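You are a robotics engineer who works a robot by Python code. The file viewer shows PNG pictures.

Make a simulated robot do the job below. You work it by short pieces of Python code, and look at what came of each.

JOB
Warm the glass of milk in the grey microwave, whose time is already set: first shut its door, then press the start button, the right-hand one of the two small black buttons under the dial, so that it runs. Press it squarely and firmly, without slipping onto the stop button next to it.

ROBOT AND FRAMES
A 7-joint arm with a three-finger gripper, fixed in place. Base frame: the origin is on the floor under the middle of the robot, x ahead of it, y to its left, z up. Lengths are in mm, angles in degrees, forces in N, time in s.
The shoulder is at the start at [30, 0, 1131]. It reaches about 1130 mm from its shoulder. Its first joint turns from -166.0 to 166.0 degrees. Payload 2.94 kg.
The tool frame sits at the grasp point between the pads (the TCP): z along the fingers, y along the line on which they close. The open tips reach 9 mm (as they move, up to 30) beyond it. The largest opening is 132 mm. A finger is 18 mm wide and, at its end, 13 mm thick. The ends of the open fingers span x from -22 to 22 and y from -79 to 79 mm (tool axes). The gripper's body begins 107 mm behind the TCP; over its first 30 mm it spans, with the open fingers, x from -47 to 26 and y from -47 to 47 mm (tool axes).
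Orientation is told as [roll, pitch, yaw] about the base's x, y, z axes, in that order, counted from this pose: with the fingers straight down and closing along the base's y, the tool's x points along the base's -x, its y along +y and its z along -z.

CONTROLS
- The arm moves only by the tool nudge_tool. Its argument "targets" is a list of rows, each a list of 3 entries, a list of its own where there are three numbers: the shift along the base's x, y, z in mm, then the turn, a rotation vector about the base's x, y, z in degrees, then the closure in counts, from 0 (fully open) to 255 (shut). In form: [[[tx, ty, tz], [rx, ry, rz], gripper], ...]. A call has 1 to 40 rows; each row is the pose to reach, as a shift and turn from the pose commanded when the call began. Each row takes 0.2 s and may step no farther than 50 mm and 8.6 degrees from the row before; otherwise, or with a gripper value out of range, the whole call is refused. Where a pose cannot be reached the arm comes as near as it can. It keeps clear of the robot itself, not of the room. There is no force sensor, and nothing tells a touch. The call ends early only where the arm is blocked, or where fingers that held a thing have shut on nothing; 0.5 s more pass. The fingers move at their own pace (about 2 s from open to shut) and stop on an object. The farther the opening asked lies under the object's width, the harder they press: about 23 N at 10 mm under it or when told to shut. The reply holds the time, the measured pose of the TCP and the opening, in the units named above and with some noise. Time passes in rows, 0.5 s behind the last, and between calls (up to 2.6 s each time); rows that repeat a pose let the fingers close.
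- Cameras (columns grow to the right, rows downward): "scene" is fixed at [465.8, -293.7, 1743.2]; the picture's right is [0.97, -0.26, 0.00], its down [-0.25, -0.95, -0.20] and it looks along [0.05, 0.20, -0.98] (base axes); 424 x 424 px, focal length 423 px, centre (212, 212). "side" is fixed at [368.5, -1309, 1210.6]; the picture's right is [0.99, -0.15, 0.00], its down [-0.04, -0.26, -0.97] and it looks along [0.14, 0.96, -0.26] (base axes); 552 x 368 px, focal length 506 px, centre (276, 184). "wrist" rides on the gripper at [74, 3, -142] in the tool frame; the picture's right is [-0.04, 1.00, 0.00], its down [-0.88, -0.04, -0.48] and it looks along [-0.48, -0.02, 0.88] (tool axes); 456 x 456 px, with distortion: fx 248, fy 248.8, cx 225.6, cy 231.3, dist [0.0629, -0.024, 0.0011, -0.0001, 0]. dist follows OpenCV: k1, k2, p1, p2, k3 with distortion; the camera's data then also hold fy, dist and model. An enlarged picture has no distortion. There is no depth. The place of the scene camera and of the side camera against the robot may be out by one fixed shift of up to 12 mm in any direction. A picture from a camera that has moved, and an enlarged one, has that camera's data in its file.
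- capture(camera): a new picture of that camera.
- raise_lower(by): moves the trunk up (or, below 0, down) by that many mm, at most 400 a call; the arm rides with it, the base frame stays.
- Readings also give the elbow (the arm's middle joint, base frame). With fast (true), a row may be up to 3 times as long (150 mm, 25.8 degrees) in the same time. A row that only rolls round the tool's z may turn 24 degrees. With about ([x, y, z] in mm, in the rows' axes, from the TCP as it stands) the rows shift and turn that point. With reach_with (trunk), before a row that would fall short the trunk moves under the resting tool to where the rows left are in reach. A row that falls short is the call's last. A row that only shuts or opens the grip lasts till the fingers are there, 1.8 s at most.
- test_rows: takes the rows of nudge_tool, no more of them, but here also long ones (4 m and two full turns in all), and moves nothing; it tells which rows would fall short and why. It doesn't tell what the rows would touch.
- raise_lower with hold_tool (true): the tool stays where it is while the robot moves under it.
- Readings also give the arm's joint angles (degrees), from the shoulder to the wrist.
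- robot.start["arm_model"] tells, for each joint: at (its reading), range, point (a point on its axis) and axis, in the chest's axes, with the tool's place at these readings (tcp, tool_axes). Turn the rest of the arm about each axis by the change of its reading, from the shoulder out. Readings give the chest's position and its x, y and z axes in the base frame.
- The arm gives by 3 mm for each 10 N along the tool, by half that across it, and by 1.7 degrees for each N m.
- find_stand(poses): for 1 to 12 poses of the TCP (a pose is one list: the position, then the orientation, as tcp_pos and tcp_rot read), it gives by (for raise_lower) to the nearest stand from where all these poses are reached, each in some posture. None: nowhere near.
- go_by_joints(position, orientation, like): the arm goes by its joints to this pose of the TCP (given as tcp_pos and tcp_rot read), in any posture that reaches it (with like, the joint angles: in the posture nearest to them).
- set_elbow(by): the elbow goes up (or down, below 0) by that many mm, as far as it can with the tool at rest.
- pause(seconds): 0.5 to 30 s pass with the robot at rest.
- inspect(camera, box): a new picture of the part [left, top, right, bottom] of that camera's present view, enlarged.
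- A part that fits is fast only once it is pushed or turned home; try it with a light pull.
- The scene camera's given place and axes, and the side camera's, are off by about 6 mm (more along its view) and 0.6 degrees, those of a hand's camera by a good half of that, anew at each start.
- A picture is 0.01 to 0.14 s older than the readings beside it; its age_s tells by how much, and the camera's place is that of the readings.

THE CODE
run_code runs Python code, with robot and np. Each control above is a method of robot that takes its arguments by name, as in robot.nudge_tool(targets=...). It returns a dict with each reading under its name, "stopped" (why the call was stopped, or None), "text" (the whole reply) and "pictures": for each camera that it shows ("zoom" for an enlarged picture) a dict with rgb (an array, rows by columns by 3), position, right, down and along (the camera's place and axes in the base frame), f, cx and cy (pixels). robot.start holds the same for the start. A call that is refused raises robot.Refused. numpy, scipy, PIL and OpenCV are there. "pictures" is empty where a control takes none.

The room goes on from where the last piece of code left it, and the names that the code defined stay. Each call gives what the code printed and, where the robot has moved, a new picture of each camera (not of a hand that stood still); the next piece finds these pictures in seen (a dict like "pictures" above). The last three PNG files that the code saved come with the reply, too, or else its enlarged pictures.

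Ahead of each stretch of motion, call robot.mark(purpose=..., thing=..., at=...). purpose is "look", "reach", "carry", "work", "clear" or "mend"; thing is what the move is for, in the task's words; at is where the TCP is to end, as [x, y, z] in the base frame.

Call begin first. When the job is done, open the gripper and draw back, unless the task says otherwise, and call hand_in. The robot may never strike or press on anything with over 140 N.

Request:
begin()

```text
The code runs in /workdir/runs/start0.
time_s: 0.0
tcp_pos: [678.1, 34.6, 1022.9]
tcp_rot: [-0.2, 0.2, 0.0]
finger_gap: 132.0
joint angles: [-3.0, 22.5, 20.2, 78.4, 0.0, 58.6, 3.0]
elbow: [298.7, 12.7, 1473.0]
trunk travel left (down, up): [-195.0, 345.0]
chest position: [6.9, 1.7, 1129.5]
chest axes: [[1.0, -0.0002, -0.0054], [0.0002, 1.0, -0.0012], [0.0054, 0.0012, 1.0]]
at 0 s; pictures: scene, wrist, side
```

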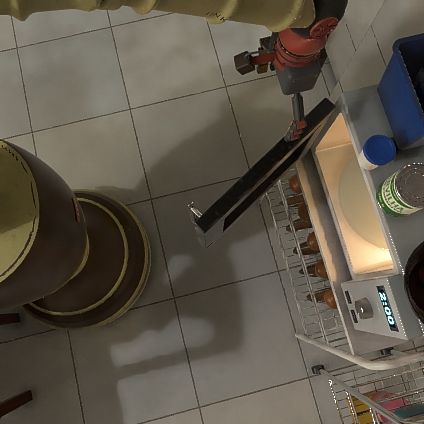

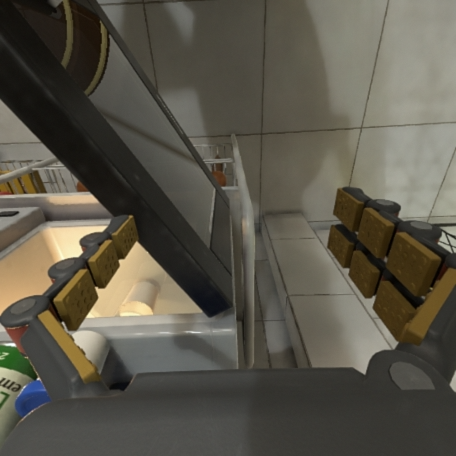

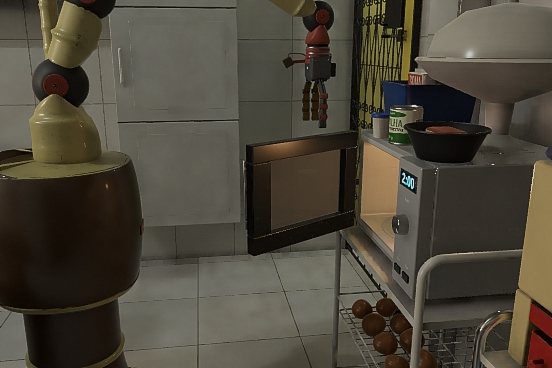

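```python
import json
from PIL import Image
s=robot.start
print(s.keys())
for k,v in s['pictures'].items():
    print(k,{a:(b if a!='rgb' else b.shape) for a,b in v.items()})
print(s['arm_model'])
z1=robot.inspect(camera='side',box=[370,150,470,300])
z2=robot.inspect(camera='scene',box=[320,260,420,360])
z3=robot.inspect(camera='side',box=[230,110,400,280])
for z in (z1,z2,z3):
    print({a:(b if a!='rgb' else b.shape) for a,b in z['pictures']['zoom'].items()})
```

```text
dict_keys(['stopped', 'text', 'time_s', 'tcp_pos', 'tcp_rot', 'finger_gap', 'joint angles', 'elbow', 'trunk travel left (down, up)', 'chest position', 'chest axes', 'pictures', 'arm_model'])
scene {'position': array([ 465.8, -293.7, 1743.2]), 'right': array([ 0.9663, -0.2576,  0.    ]), 'down': array([-0.2523, -0.9463, -0.2023]), 'along': array([ 0.0521,  0.1955, -0.9793]), 'f': 423.4, 'cx': 212.0, 'cy': 212.0, 'age_s': 0.07, 'rgb': (424, 424, 3)}
wrist {'position': array([ 604.1,   37.8, 1166.2]), 'right': array([ 4.510e-02,  9.989e-01, -7.000e-04]), 'down': array([ 0.8792, -0.0394,  0.4749]), 'along': array([ 0.4744, -0.0221, -0.88  ]), 'f': 248.0, 'cx': 225.6, 'cy': 231.3, 'fy': 248.8, 'dist': array([ 0.0629, -0.024 ,  0.0011, -0.0001,  0.    ]), 'model': 'radial', 'age_s': 0.03, 'rgb': (456, 456, 3)}
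side {'position': array([  368.5, -1309. ,  1210.6]), 'right': array([ 0.9889, -0.1489,  0.    ]), 'down': array([-0.0385, -0.2559, -0.9659]), 'along': array([ 0.1438,  0.9552, -0.2587]), 'f': 505.5, 'cx': 276.0, 'cy': 184.0, 'age_s': 0.118, 'rgb': (368, 552, 3)}
{'at': [-3.0, 22.49, 20.23, 78.44, -0.01, 58.6, 3.01], 'range': [[-164.0, 164.0], [-84.0, 118.0], [-26.0, 95.0], [2.0, 147.0], [-164.0, 164.0], [-115.0, 115.0], [-172.0, 172.0]], 'point': [[24.9, -1.1, -176.8], [23.9, -1.3, 1.2], [108.2, 2.9, 208.3], [289.5, 12.2, 345.3], [424.0, 19.3, 313.3], [664.7, 32.0, 169.4], [665.3, 32.1, 99.4]], 'axis': [[0.0054, 0.0012, -1.0], [-0.0523, 0.9986, 0.0009], [-0.0523, 0.9986, 0.0009], [-0.0523, 0.9986, 0.0009], [0.8574, 0.0453, -0.5127], [-0.0523, 0.9986, 0.0008], [0.0097, 0.0013, -1.0]], 'slides': [False, False, False, False, False, False, False], 'tcp': [667.3, 32.4, -98.6], 'tool_axes': [[-1.0, 0.0002, -0.0097], [0.0002, 1.0, 0.0013], [0.0097, 0.0013, -1.0]]}
{'position': array([  368.5, -1309. ,  1210.6]), 'right': array([ 0.9889, -0.1489,  0.    ]), 'down': array([-0.0385, -0.2559, -0.9659]), 'along': array([ 0.1438,  0.9552, -0.2587]), 'f': 1240.2, 'cx': -77.3, 'cy': 83.4, 'age_s': 0.118, 'rgb': (368, 552, 3)}
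{'position': array([ 465.8, -293.7, 1743.2]), 'right': array([ 0.9663, -0.2576,  0.    ]), 'down': array([-0.2523, -0.9463, -0.2023]), 'along': array([ 0.0521,  0.1955, -0.9793]), 'f': 1795.3, 'cx': -457.9, 'cy': -203.5, 'age_s': 0.07, 'rgb': (424, 424, 3)}
{'position': array([  368.5, -1309. ,  1210.6]), 'right': array([ 0.9889, -0.1489,  0.    ]), 'down': array([-0.0385, -0.2559, -0.9659]), 'along': array([ 0.1438,  0.9552, -0.2587]), 'f': 1094.3, 'cx': 191.6, 'cy': 160.2, 'age_s': 0.118, 'rgb': (368, 552, 3)}
at 0 s; pictures: 002_zoom.png, 003_zoom.png, 004_zoom.png
```

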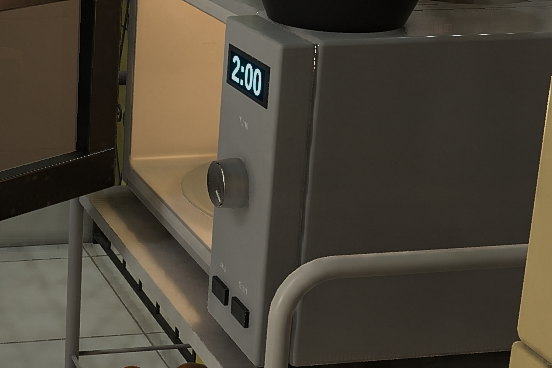

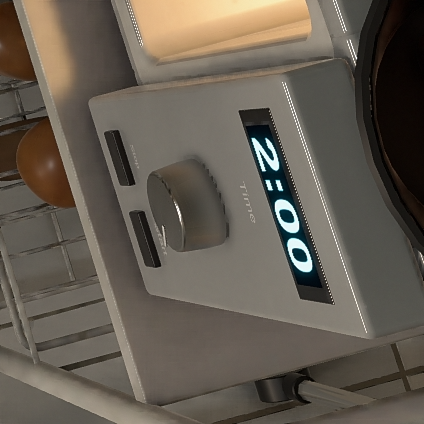

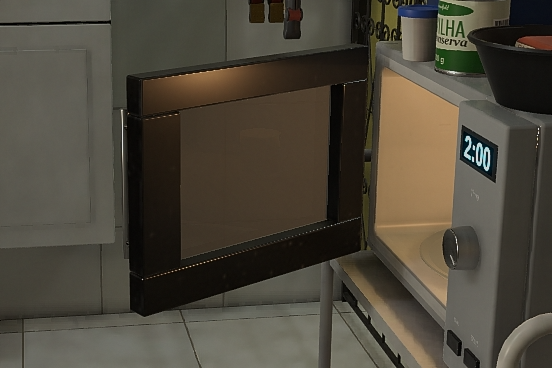

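```python
import cv2
def ray(p,u,v):
    if 'dist' in p and p.get('dist') is not None:
        K=np.array([[p['f'],0,p['cx']],[0,p.get('fy',p['f']),p['cy']],[0,0,1]])
        x,y=cv2.undistortPoints(np.array([[[u,v]]],float),K,np.array(p['dist']))[0,0]
    else:
        x,y=(u-p['cx'])/p['f'],(v-p['cy'])/p['f']
    d=x*np.array(p['right'])+y*np.array(p['down'])+np.array(p['along'])
    return np.array(p['position'],float),d/np.linalg.norm(d)
def tri(*rays):
    A=np.zeros((3,3));b=np.zeros(3)
    for o,d in rays:
        M=np.eye(3)-np.outer(d,d);A+=M;b+=M@o
    X=np.linalg.solve(A,b)
    return X.round(1),[round(float(np.linalg.norm(np.cross(X-o,d))),1) for o,d in rays]
def proj(p,X):
    d=np.array(X,float)-p['position']
    c=np.array([d@p['right'],d@p['down'],d@p['along']])
    if p.get('dist') is not None:
        K=np.array([[p['f'],0,p['cx']],[0,p.get('fy',p['f']),p['cy']],[0,0,1]])
        return cv2.projectPoints(c[None],np.zeros(3),np.zeros(3),K,np.array(p['dist']))[0][0,0]
    return np.array([p['cx']+p['f']*c[0]/c[2],p['cy']+p['f']*c[1]/c[2]])
def zoom(cam,box,name=None,scale=2):
    p=robot.inspect(camera=cam,box=box)['pictures']['zoom']
    if name: show(p,name,scale)
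    return p
def show(p,name,scale=2,pts=None):
    im=cv2.resize(np.array(p['rgb']).astype(np.uint8),None,fx=scale,fy=scale,interpolation=cv2.INTER_CUBIC)
    im=(255*(im/255.)**0.7).astype(np.uint8)
    if pts is not None:
        for X in pts:
            u,v=proj(p,X)*scale
            if abs(u)<1e4 and abs(v)<1e4: cv2.drawMarker(im,(int(u),int(v)),(255,0,0),cv2.MARKER_CROSS,10,1)
    Image.fromarray(im).save(name)
a1=zoom('side',[380,245,440,295],'a1.png')
a2=zoom('scene',[175,180,255,260],'a2.png')
a3=zoom('scene',[280,80,370,170],'a3.png')
```

```text
at 0 s; pictures: a1.png, a2.png, a3.png
```

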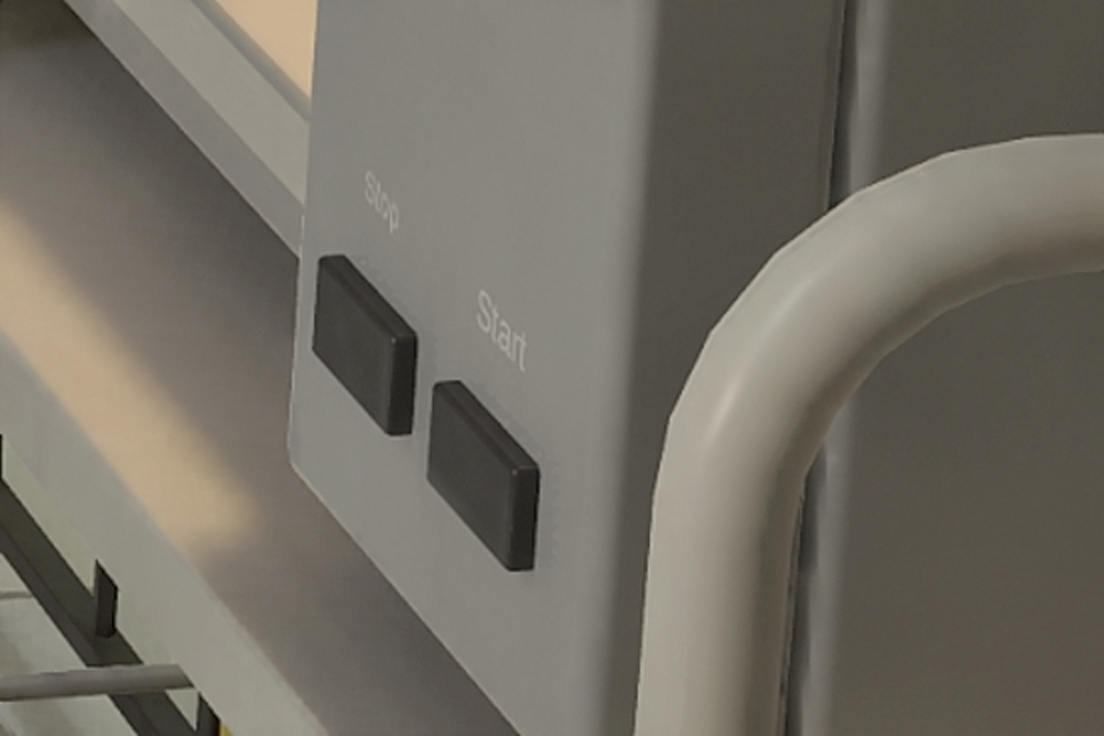

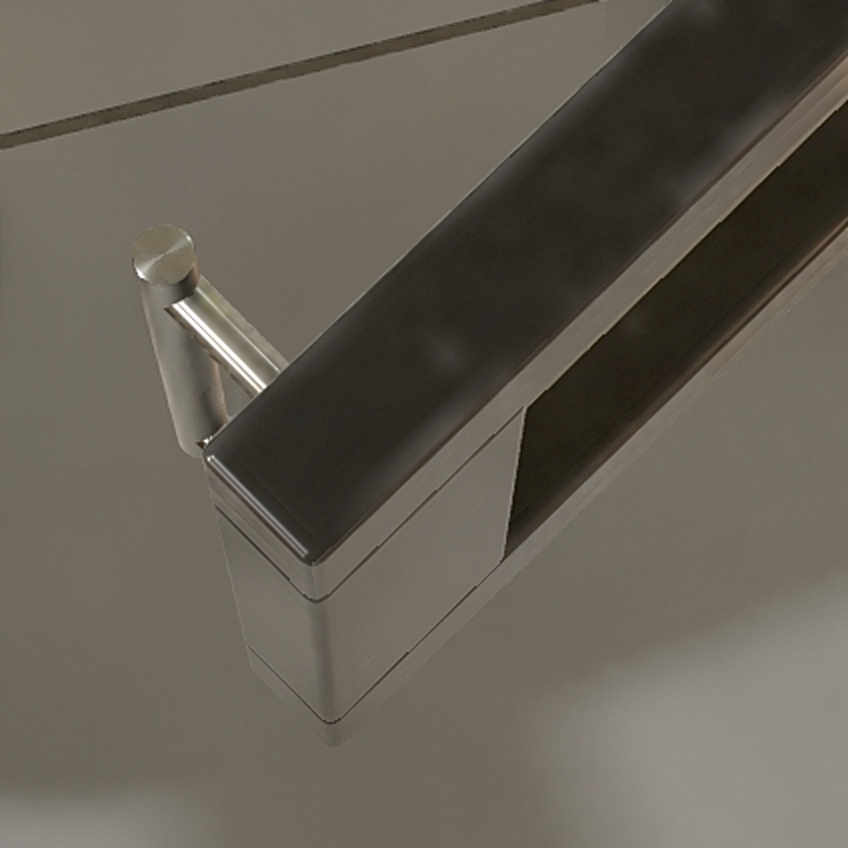

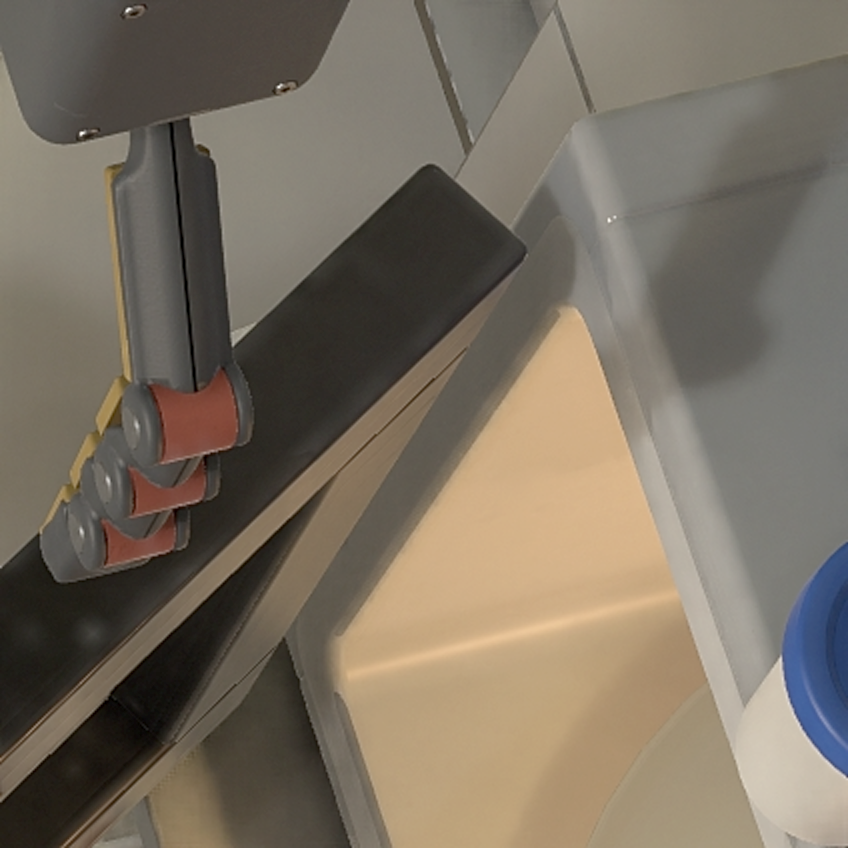

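```python
b1=zoom('scene',[325,275,395,345],'b1.png')
b2=zoom('side',[225,130,315,190],'b2.png')
b3=zoom('side',[295,100,385,160],'b3.png')
```

```text
at 0 s; pictures: b1.png, b2.png, b3.png
```

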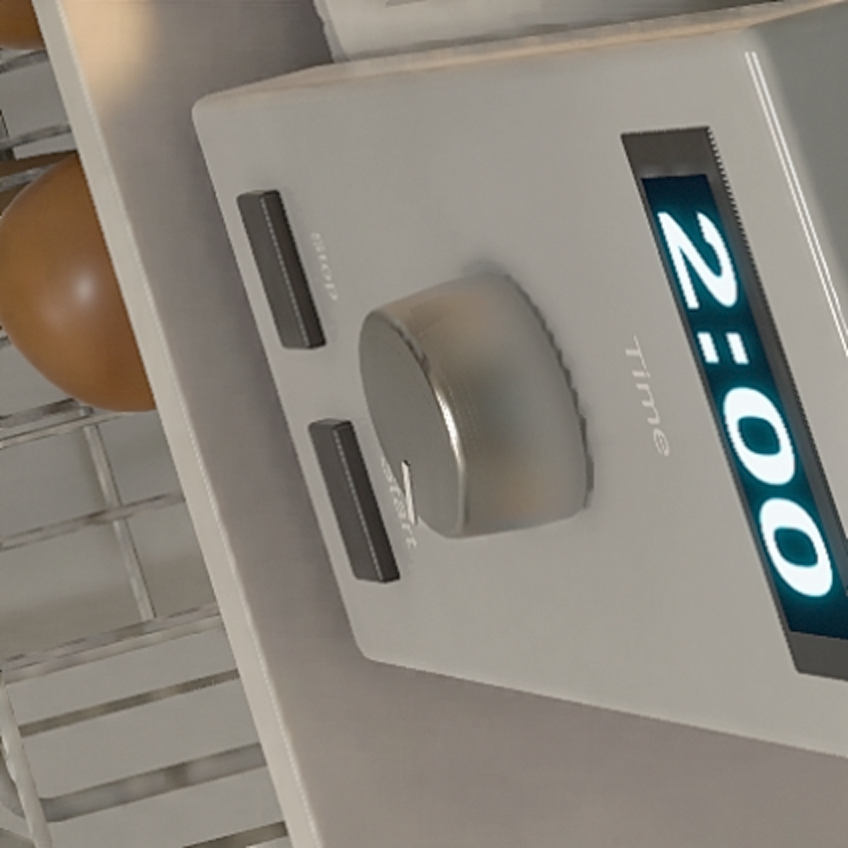

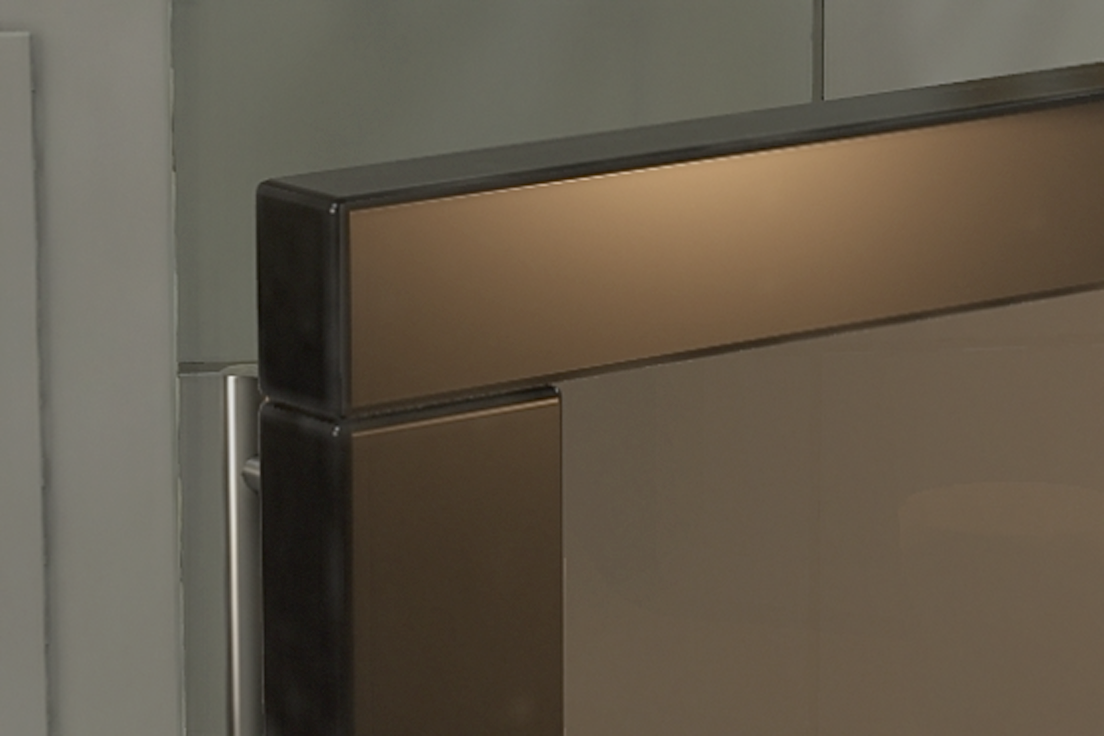

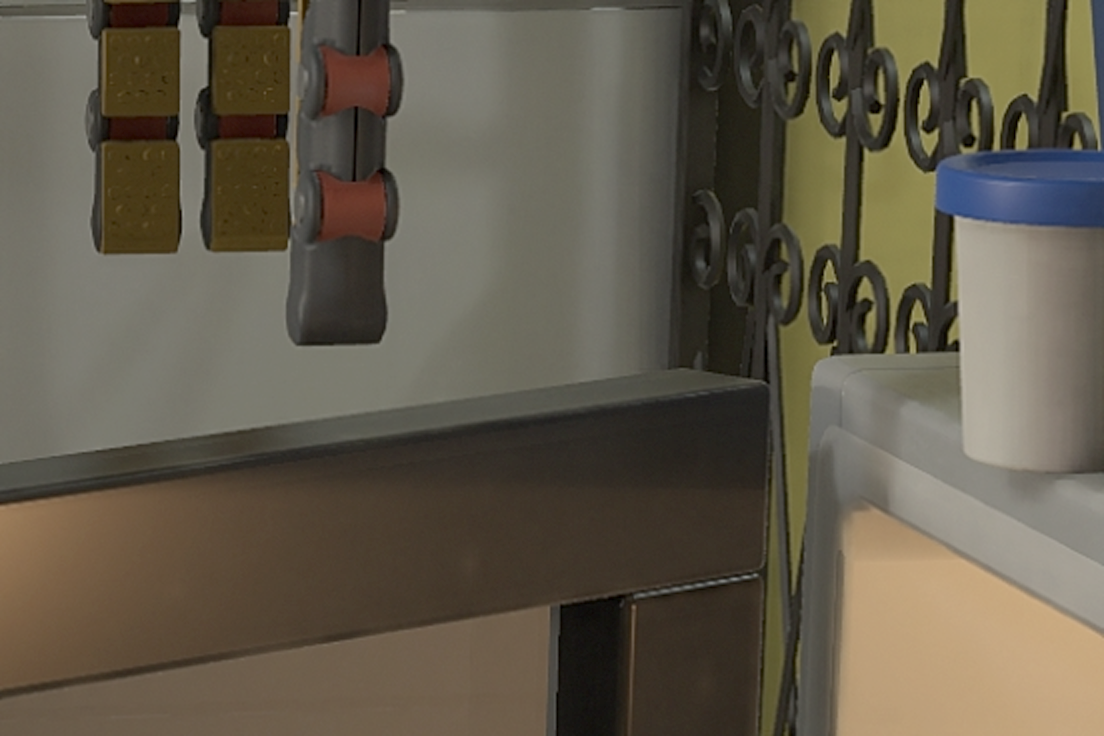

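```python
def R2(p,u,v): return ray(p,u/2,v/2)
P={}
P['free_out_top']=tri(R2(a2,203,452),R2(b2,260,182))
P['free_in_top']=tri(R2(a2,315,566),R2(b2,342,201))
P['hinge_out_top']=tri(R2(a3,430,163),R2(b3,685,368))
P['hinge_in_top']=tri(R2(a3,528,251),R2(b3,768,382))
P['handle_top']=tri(R2(a2,164,255),R2(b2,245,370))
P['body_corner']=tri(R2(a3,574,122),R2(b3,815,360))
P['start_TL']=tri(R2(b1,331,422),R2(a1,433,383))
P['start_TR']=tri(R2(b1,381,581),R2(a1,514,471))
P['start_BR']=tri(R2(b1,357,578),R2(a1,508,570))
P['start_BL']=tri(R2(b1,309,424),R2(a1,428,478))
P['stop_TL']=tri(R2(b1,257,193),R2(a1,319,258))
P['stop_TR']=tri(R2(b1,308,348),R2(a1,394,340))
P['stop_BR']=tri(R2(b1,284,346),R2(a1,390,435))
P['stop_BL']=tri(R2(b1,237,196),R2(a1,314,350))
P['panel_BL']=tri(R2(b1,192,103),R2(a1,290,462))
P['thumb_tip']=tri(R2(a3,62,582),R2(b3,293,343))
for k,v in P.items(): print(k,v)
c1=zoom('side',[270,10,360,140],'c1.png')
c2=zoom('scene',[220,0,370,150],'c2.png')
show(s['pictures']['wrist'],'c3.png',pts=[P[k][0] for k in P])
```

```text
free_out_top (array([ 470.9, -155. ,  995. ]), [1.3, 1.3])
free_in_top (array([ 484.2, -178.9,  995.4]), [1.2, 1.2])
hinge_out_top (array([773.6,  15.6, 995.9]), [0.8, 0.8])
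hinge_in_top (array([785.9,  -7.9, 996.4]), [0.2, 0.2])
handle_top (array([ 472.5, -109.4,  948.7]), [0.4, 0.4])
body_corner (array([803.9,  16.2, 997. ]), [0.5, 0.5])
start_TL (array([ 766.5, -397.5,  767.1]), [1.9, 1.9])
start_TR (array([ 766.1, -426.9,  767.5]), [1.9, 1.9])
start_BR (array([ 766.2, -427.2,  752.9]), [1.8, 1.8])
start_BL (array([ 766.5, -398.2,  753. ]), [1.7, 1.7])
stop_TL (array([ 766.6, -354.3,  767.1]), [1.9, 1.9])
stop_TR (array([ 766.4, -383.6,  767.4]), [1.7, 1.7])
stop_BR (array([ 766.8, -383.4,  752.6]), [1.8, 1.8])
stop_BL (array([ 766.8, -354.6,  752.8]), [1.6, 1.6])
panel_BL (array([ 771.8, -336.9,  726.4]), [1.5, 1.5])
thumb_tip (array([ 668.3,  -57.2, 1015.2]), [0.8, 0.8])
at 0 s; pictures: c1.png, c2.png, c3.png
```

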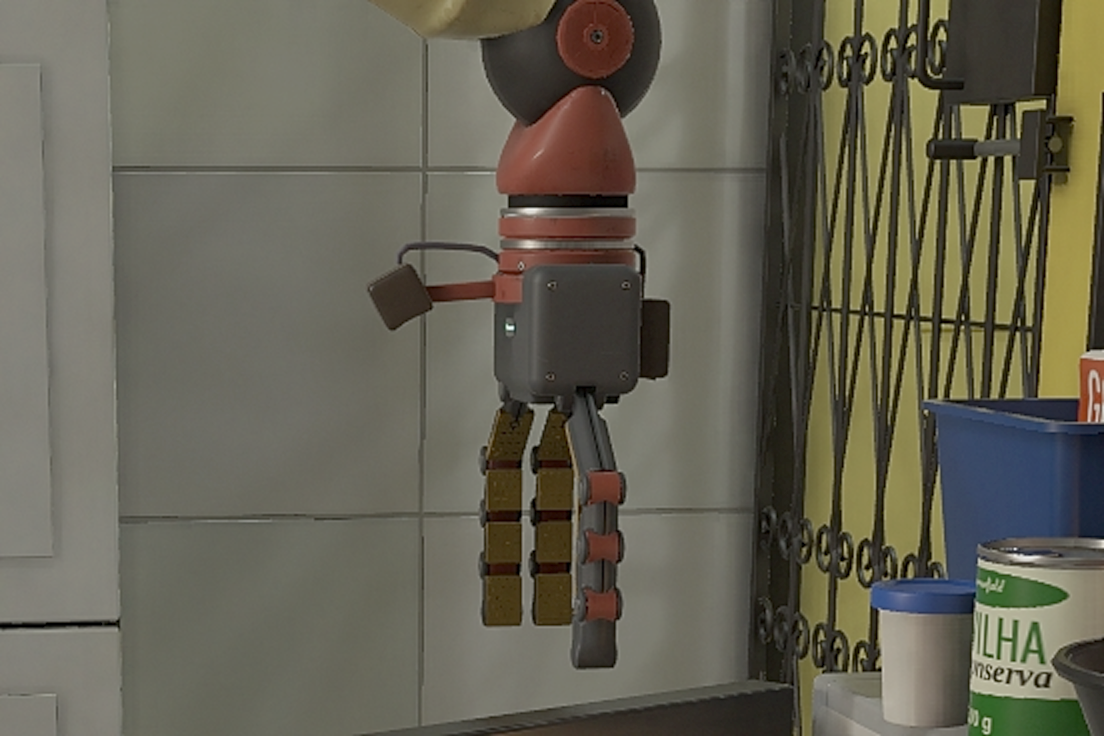

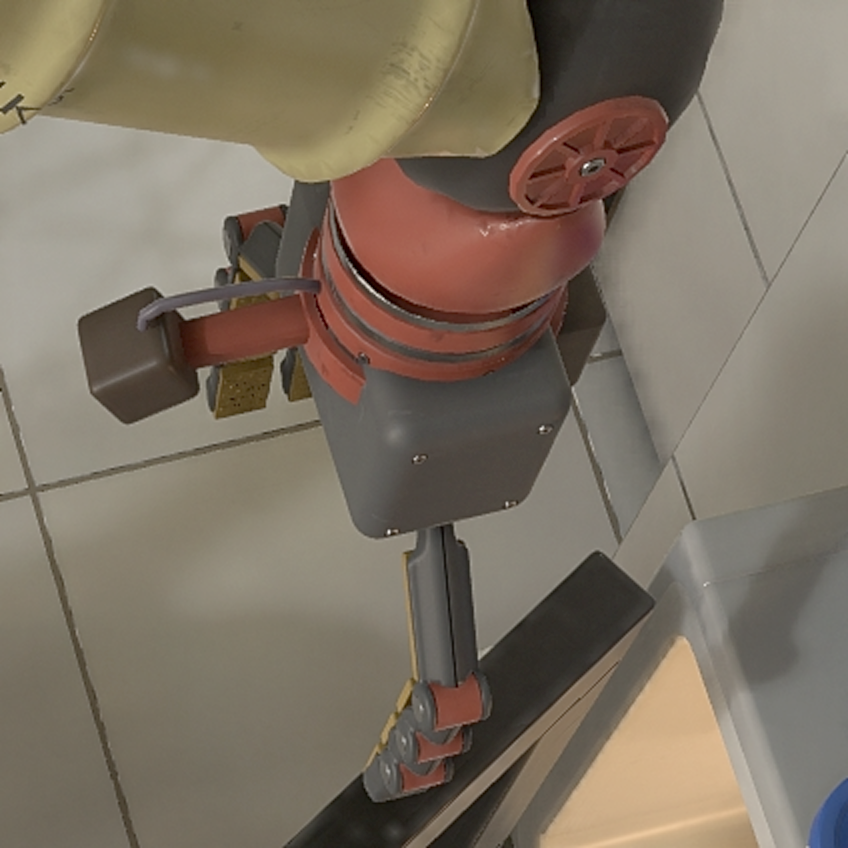

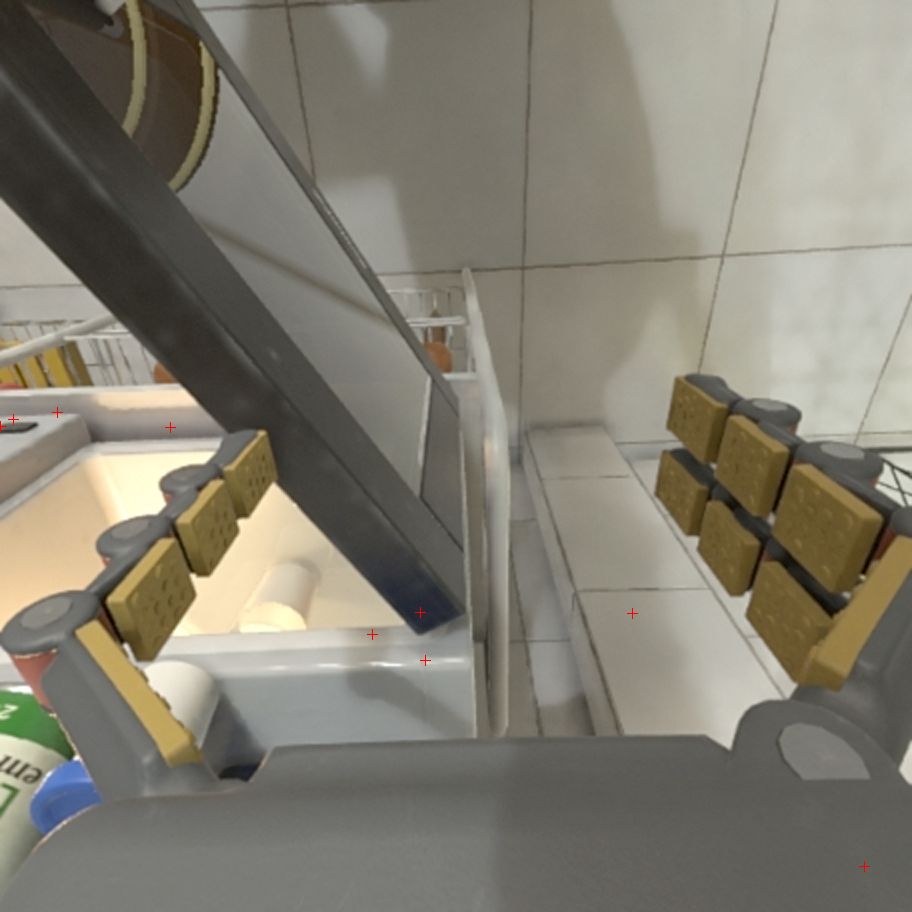

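```python
w1=zoom('wrist',[160,240,280,360],'w1.png')
w2=zoom('wrist',[0,160,120,280],'w2.png')
w3=zoom('wrist',[80,190,220,330],'w3.png')
for z in (w1,w2,w3): print({a:(b if a!='rgb' else b.shape) for a,b in z.items()})
```

```text
{'position': array([ 604.1,   37.8, 1166.2]), 'right': array([ 4.510e-02,  9.989e-01, -7.000e-04]), 'down': array([ 0.8792, -0.0394,  0.4749]), 'along': array([ 0.4744, -0.0221, -0.88  ]), 'f': 946.1, 'cx': 249.1, 'cy': -29.2, 'age_s': 0.03, 'rgb': (456, 456, 3)}
{'position': array([ 604.1,   37.8, 1166.2]), 'right': array([ 4.510e-02,  9.989e-01, -7.000e-04]), 'down': array([ 0.8792, -0.0394,  0.4749]), 'along': array([ 0.4744, -0.0221, -0.88  ]), 'f': 958.7, 'cx': 850.5, 'cy': 271.0, 'age_s': 0.03, 'rgb': (456, 456, 3)}
{'position': array([ 604.1,   37.8, 1166.2]), 'right': array([ 4.510e-02,  9.989e-01, -7.000e-04]), 'down': array([ 0.8792, -0.0394,  0.4749]), 'along': array([ 0.4744, -0.0221, -0.88  ]), 'f': 816.4, 'cx': 472.1, 'cy': 135.3, 'age_s': 0.03, 'rgb': (456, 456, 3)}
at 0 s; pictures: w1.png, w2.png, w3.png
```

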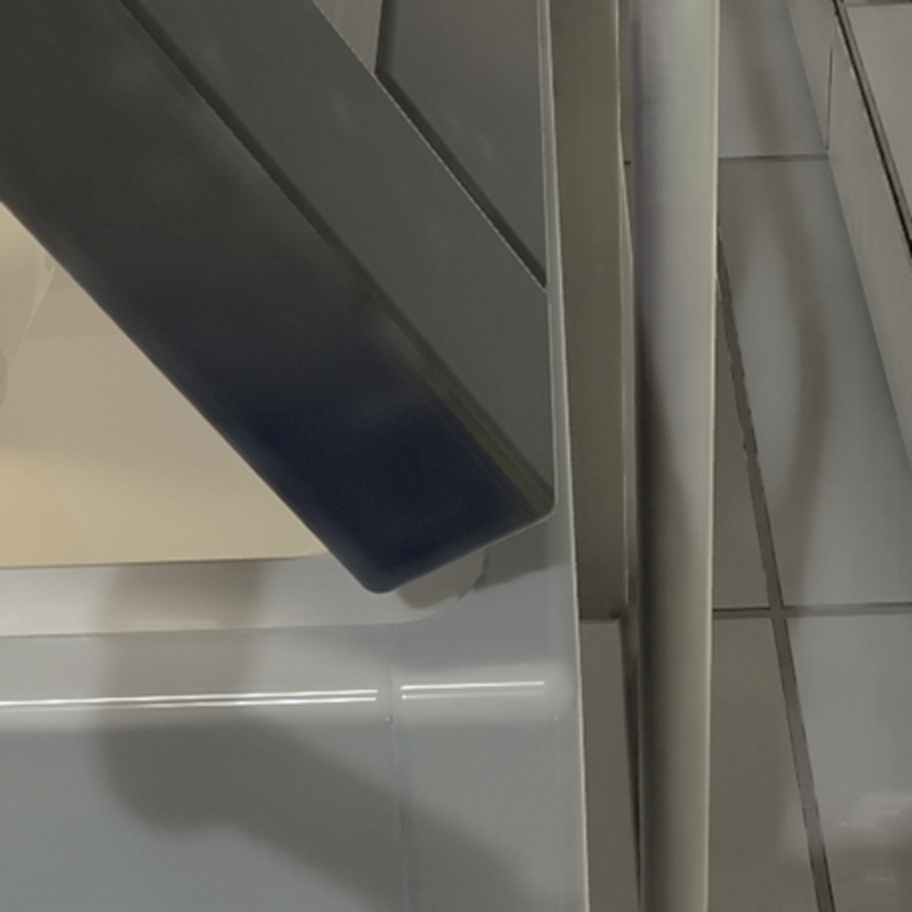

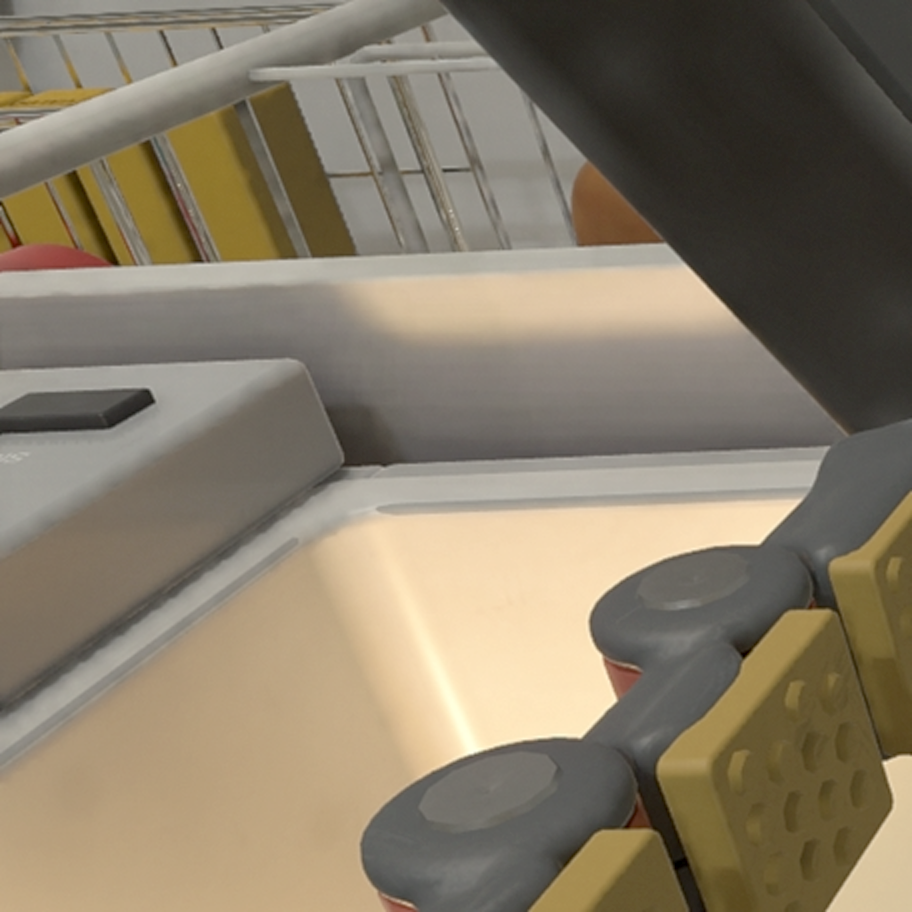

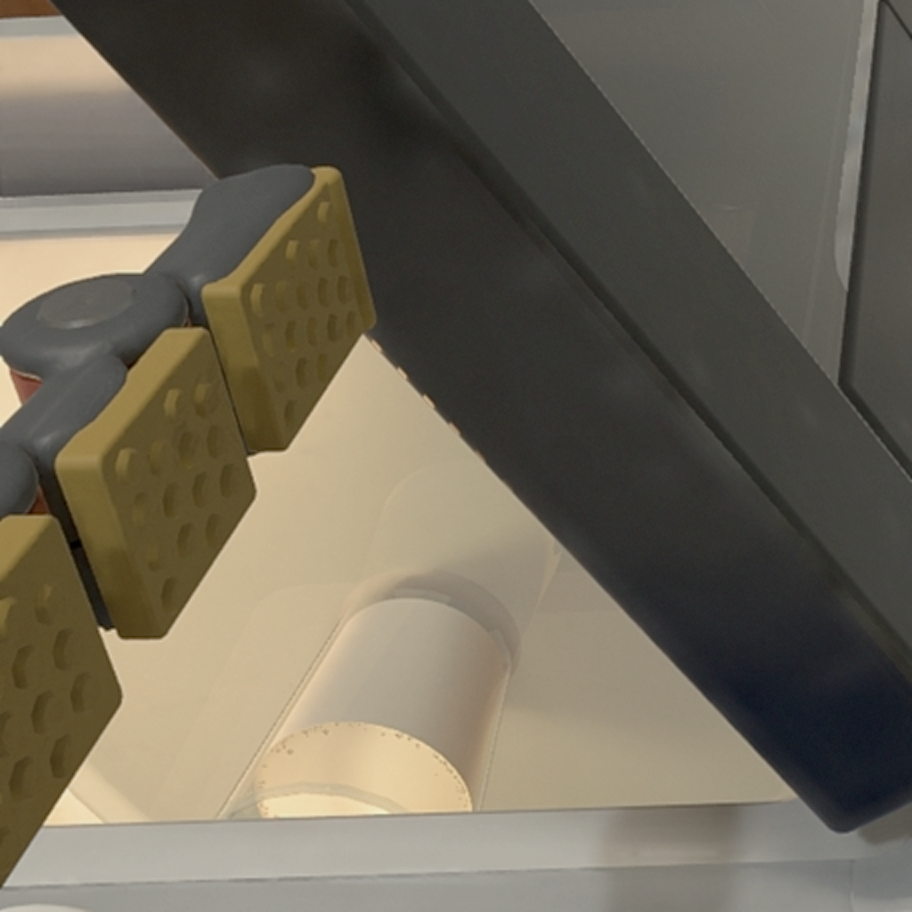

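```python
from scipy.spatial.transform import Rotation as Rot
from scipy.optimize import least_squares
R0=np.diag([-1.,1,-1])
def Rtool(rpy): return Rot.from_euler('xyz',rpy,degrees=True).as_matrix()@R0
def rpy(R): return Rot.from_matrix(R@R0.T).as_euler('xyz',degrees=True)
T0=(np.array(s['tcp_pos']),Rtool(s['tcp_rot']))
def tl(T,p): return T[0]+T[1]@np.array(p,float)
w0=s['pictures']['wrist']
# obs: name, cam, pic, u, v (2x px), tool pose
OBS=[]
def ob(n,cam,p,u,v,T=None): OBS.append((n,cam,ray(p,u/2,v/2),T))
for n,(A,B) in {'free_out_top':((a2,203,452),(b2,260,182)),'free_in_top':((a2,315,566),(b2,342,201)),'hinge_out_top':((a3,430,163),(b3,685,368)),'hinge_in_top':((a3,528,251),(b3,768,382)),'handle_top':((a2,164,255),(b2,245,370)),'body_corner':((a3,574,122),(b3,815,360)),
 'start_TL':((b1,331,422),(a1,433,383)),'start_TR':((b1,381,581),(a1,514,471)),'start_BR':((b1,357,578),(a1,508,570)),'start_BL':((b1,309,424),(a1,428,478)),
 'stop_TL':((b1,257,193),(a1,319,258)),'stop_TR':((b1,308,348),(a1,394,340)),'stop_BR':((b1,284,346),(a1,390,435)),'stop_BL':((b1,237,196),(a1,314,350)),'panel_BL':((b1,192,103),(a1,290,462))}.items():
    ob(n,'scene',*A);ob(n,'side',*B)
ob('hinge_out_top','wrist',w1,555,512,T0);ob('hinge_in_top','wrist',w1,375,597,T0)
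ob('panel_BL','wrist',w2,299,359,T0);ob('stop_BL','wrist',w2,148,389,T0);ob('stop_TL','wrist',w2,102,411,T0)
KNOWN={'f1a':tl(T0,[22,66,9]),'f1b':tl(T0,[4,66,9]),'f2a':tl(T0,[-4,66,9]),'f2b':tl(T0,[-22,66,9]),'ta':tl(T0,[9,-66,9]),'tb':tl(T0,[-9,-66,9]),'toa':tl(T0,[9,-78,9]),'tob':tl(T0,[-9,-78,9])}
ob('f1a','side',b3,101,253);ob('f1b','side',b3,179,253);ob('f2a','side',b3,211,251);ob('f2b','side',b3,289,250)
ob('toa','side',b3,293,344);ob('tob','side',b3,382,343);ob('toa','scene',a3,62,582)
ob('f1a','scene',c2,216,417);ob('f1b','scene',c2,266,407)
ob('ta','wrist',w3,338,168,T0);ob('tb','wrist',w3,375,325,T0)
ob('f1a','wrist',w0,675,376,T0);ob('f1b','wrist',w0,668,428,T0);ob('f2a','wrist',w0,663,451,T0);ob('f2b','wrist',w0,656,493,T0)
CAM=['scene','side','wrist']
def corr(x,cam,r,T=None):
    i=CAM.index(cam);t=x[6*i:6*i+3];w=np.radians(x[6*i+3:6*i+6])
    if cam=='wrist': t=T[1]@t;w=T[1]@w
    else: t=t+x[18:21]
    return r[0]+t,Rot.from_rotvec(w).apply(r[1])
def BA():
    names=sorted({o[0] for o in OBS}-set(KNOWN))
    X0=[tri(*[o[2] for o in OBS if o[0]==n])[0] for n in names]
    sig=np.array([5]*3+[.5]*3+[5]*3+[.5]*3+[3]*3+[.3]*3+[7]*3)
    def f(x):
        res=list(x[:21]/sig)
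        for n,cam,r,T in OBS:
            X=KNOWN[n] if n in KNOWN else x[21+3*names.index(n):24+3*names.index(n)]
            o,d=corr(x,cam,r,T)
            res+=list(np.cross(X-o,d)/(1.2 if n in KNOWN else 0.7))
        return np.array(res)
    r=least_squares(f,np.r_[np.zeros(21),np.ravel(X0)])
    print('cost',r.cost,r.x[:21].round(2))
    return r.x[:21],{n:r.x[21+3*i:24+3*i] for i,n in enumerate(names)}
cal,Q=BA()
for n in Q: print(n,Q[n].round(1))
```

```text
cost 8.812879985749062 [ 1.23  2.61  1.35  0.12  0.05  0.5  -0.79  0.48  0.27 -0.08  0.24  0.05
  1.68 -5.13  1.93 -0.05 -0.12  0.03  0.86  6.05  3.18]
body_corner [805.3  32.2 995.3]
free_in_top [ 483.7 -167.7  995.8]
free_out_top [ 470.3 -143.8  995.4]
handle_top [471.5 -97.8 948.8]
hinge_in_top [787.4   8.3 994.5]
hinge_out_top [774.7  31.6 994.1]
panel_BL [ 773.6 -323.5  723.6]
start_BL [ 768.8 -385.   750.2]
start_BR [ 768.7 -414.1  750.2]
start_TL [ 768.8 -384.3  764.5]
start_TR [ 768.5 -413.9  764.9]
stop_BL [ 769.  -341.1  750. ]
stop_BR [ 769.  -370.1  749.9]
stop_TL [ 768.5 -340.9  764.5]
stop_TR [ 768.7 -370.3  764.8]
at 0 s; pictures: none, as the robot has not moved
```

```python
d1=zoom('scene',[280,270,424,414],'d1.png')
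d2=zoom('side',[360,200,540,320],'d2.png')
def ctri(*obs): return tri(*[corr(cal,o[0],ray(o[1],o[2]/2,o[3]/2),o[4] if len(o)>4 else None) for o in obs])
print('dial',ctri(('scene',b1,411,424),('side',z1['pictures']['zoom'],432,368)))
H=np.array([774.5,31.3])
def door_pt(ang,r,out,z):
    a=np.radians(ang);u=np.array([-np.sin(a),-np.cos(a)]);n=np.array([-np.cos(a),np.sin(a)])
    return np.r_[H+r*u+out*n,z]
EDGE=np.array([-21,6,27.])
def door_pose(ang,out,r=260,z=965,pitch=-50):
    R=Rtool([0,pitch,-ang*0.7]);return door_pt(ang,r,out,z)-R@EDGE,R
def rows(T,poses,g):
    return [[(p-T[0]).round(2).tolist(),np.degrees(Rot.from_matrix(R@T[1].T).as_rotvec()).round(3).tolist(),int(g[i] if hasattr(g,'__len__') else g)] for i,(p,R) in enumerate(poses)]
Rb=Rtool([0,-90,0])
plan=[door_pose(60,30),door_pose(40,0),door_pose(20,0),door_pose(0,-5),door_pose(0,70),(np.array([680,-400,757.]),Rb),(np.array([750,-400,757.]),Rb)]
for p,R in plan: print(p.round(),rpy(R).round())
print(robot.test_rows(targets=rows(T0,plan,255))['text'])
```

```text
dial (array([ 751.2, -377.9,  864.5]), [0.2, 0.2])
[505. -54. 966.] [ -0. -50. -42.]
[ 574. -157.  966.] [ -0. -50. -28.]
[ 651. -211.  966.] [  0. -50. -14.]
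[ 745. -235.  966.] [  0. -50.   0.]
[ 670. -235.  966.] [  0. -50.   0.]
solution.py:74: UserWarning: Gimbal lock detected. Setting third angle to zero since it is not possible to uniquely determine all angles.
[ 680. -400.  757.] [  0. -90.   0.]
[ 750. -400.  757.] [  0. -90.   0.]
would fall short: row 3, 4, 5, 6, 7 (row 3: joint 3, 5 at its end (1 is at the shoulder); short by 24.0 mm and 4.0 degrees; another posture of the arm reaches the last pose; with reach_with the robot looks for a place from which the rows are in reach)
at 0 s; pictures: scene, wrist, side, d1.png, d2.png
```

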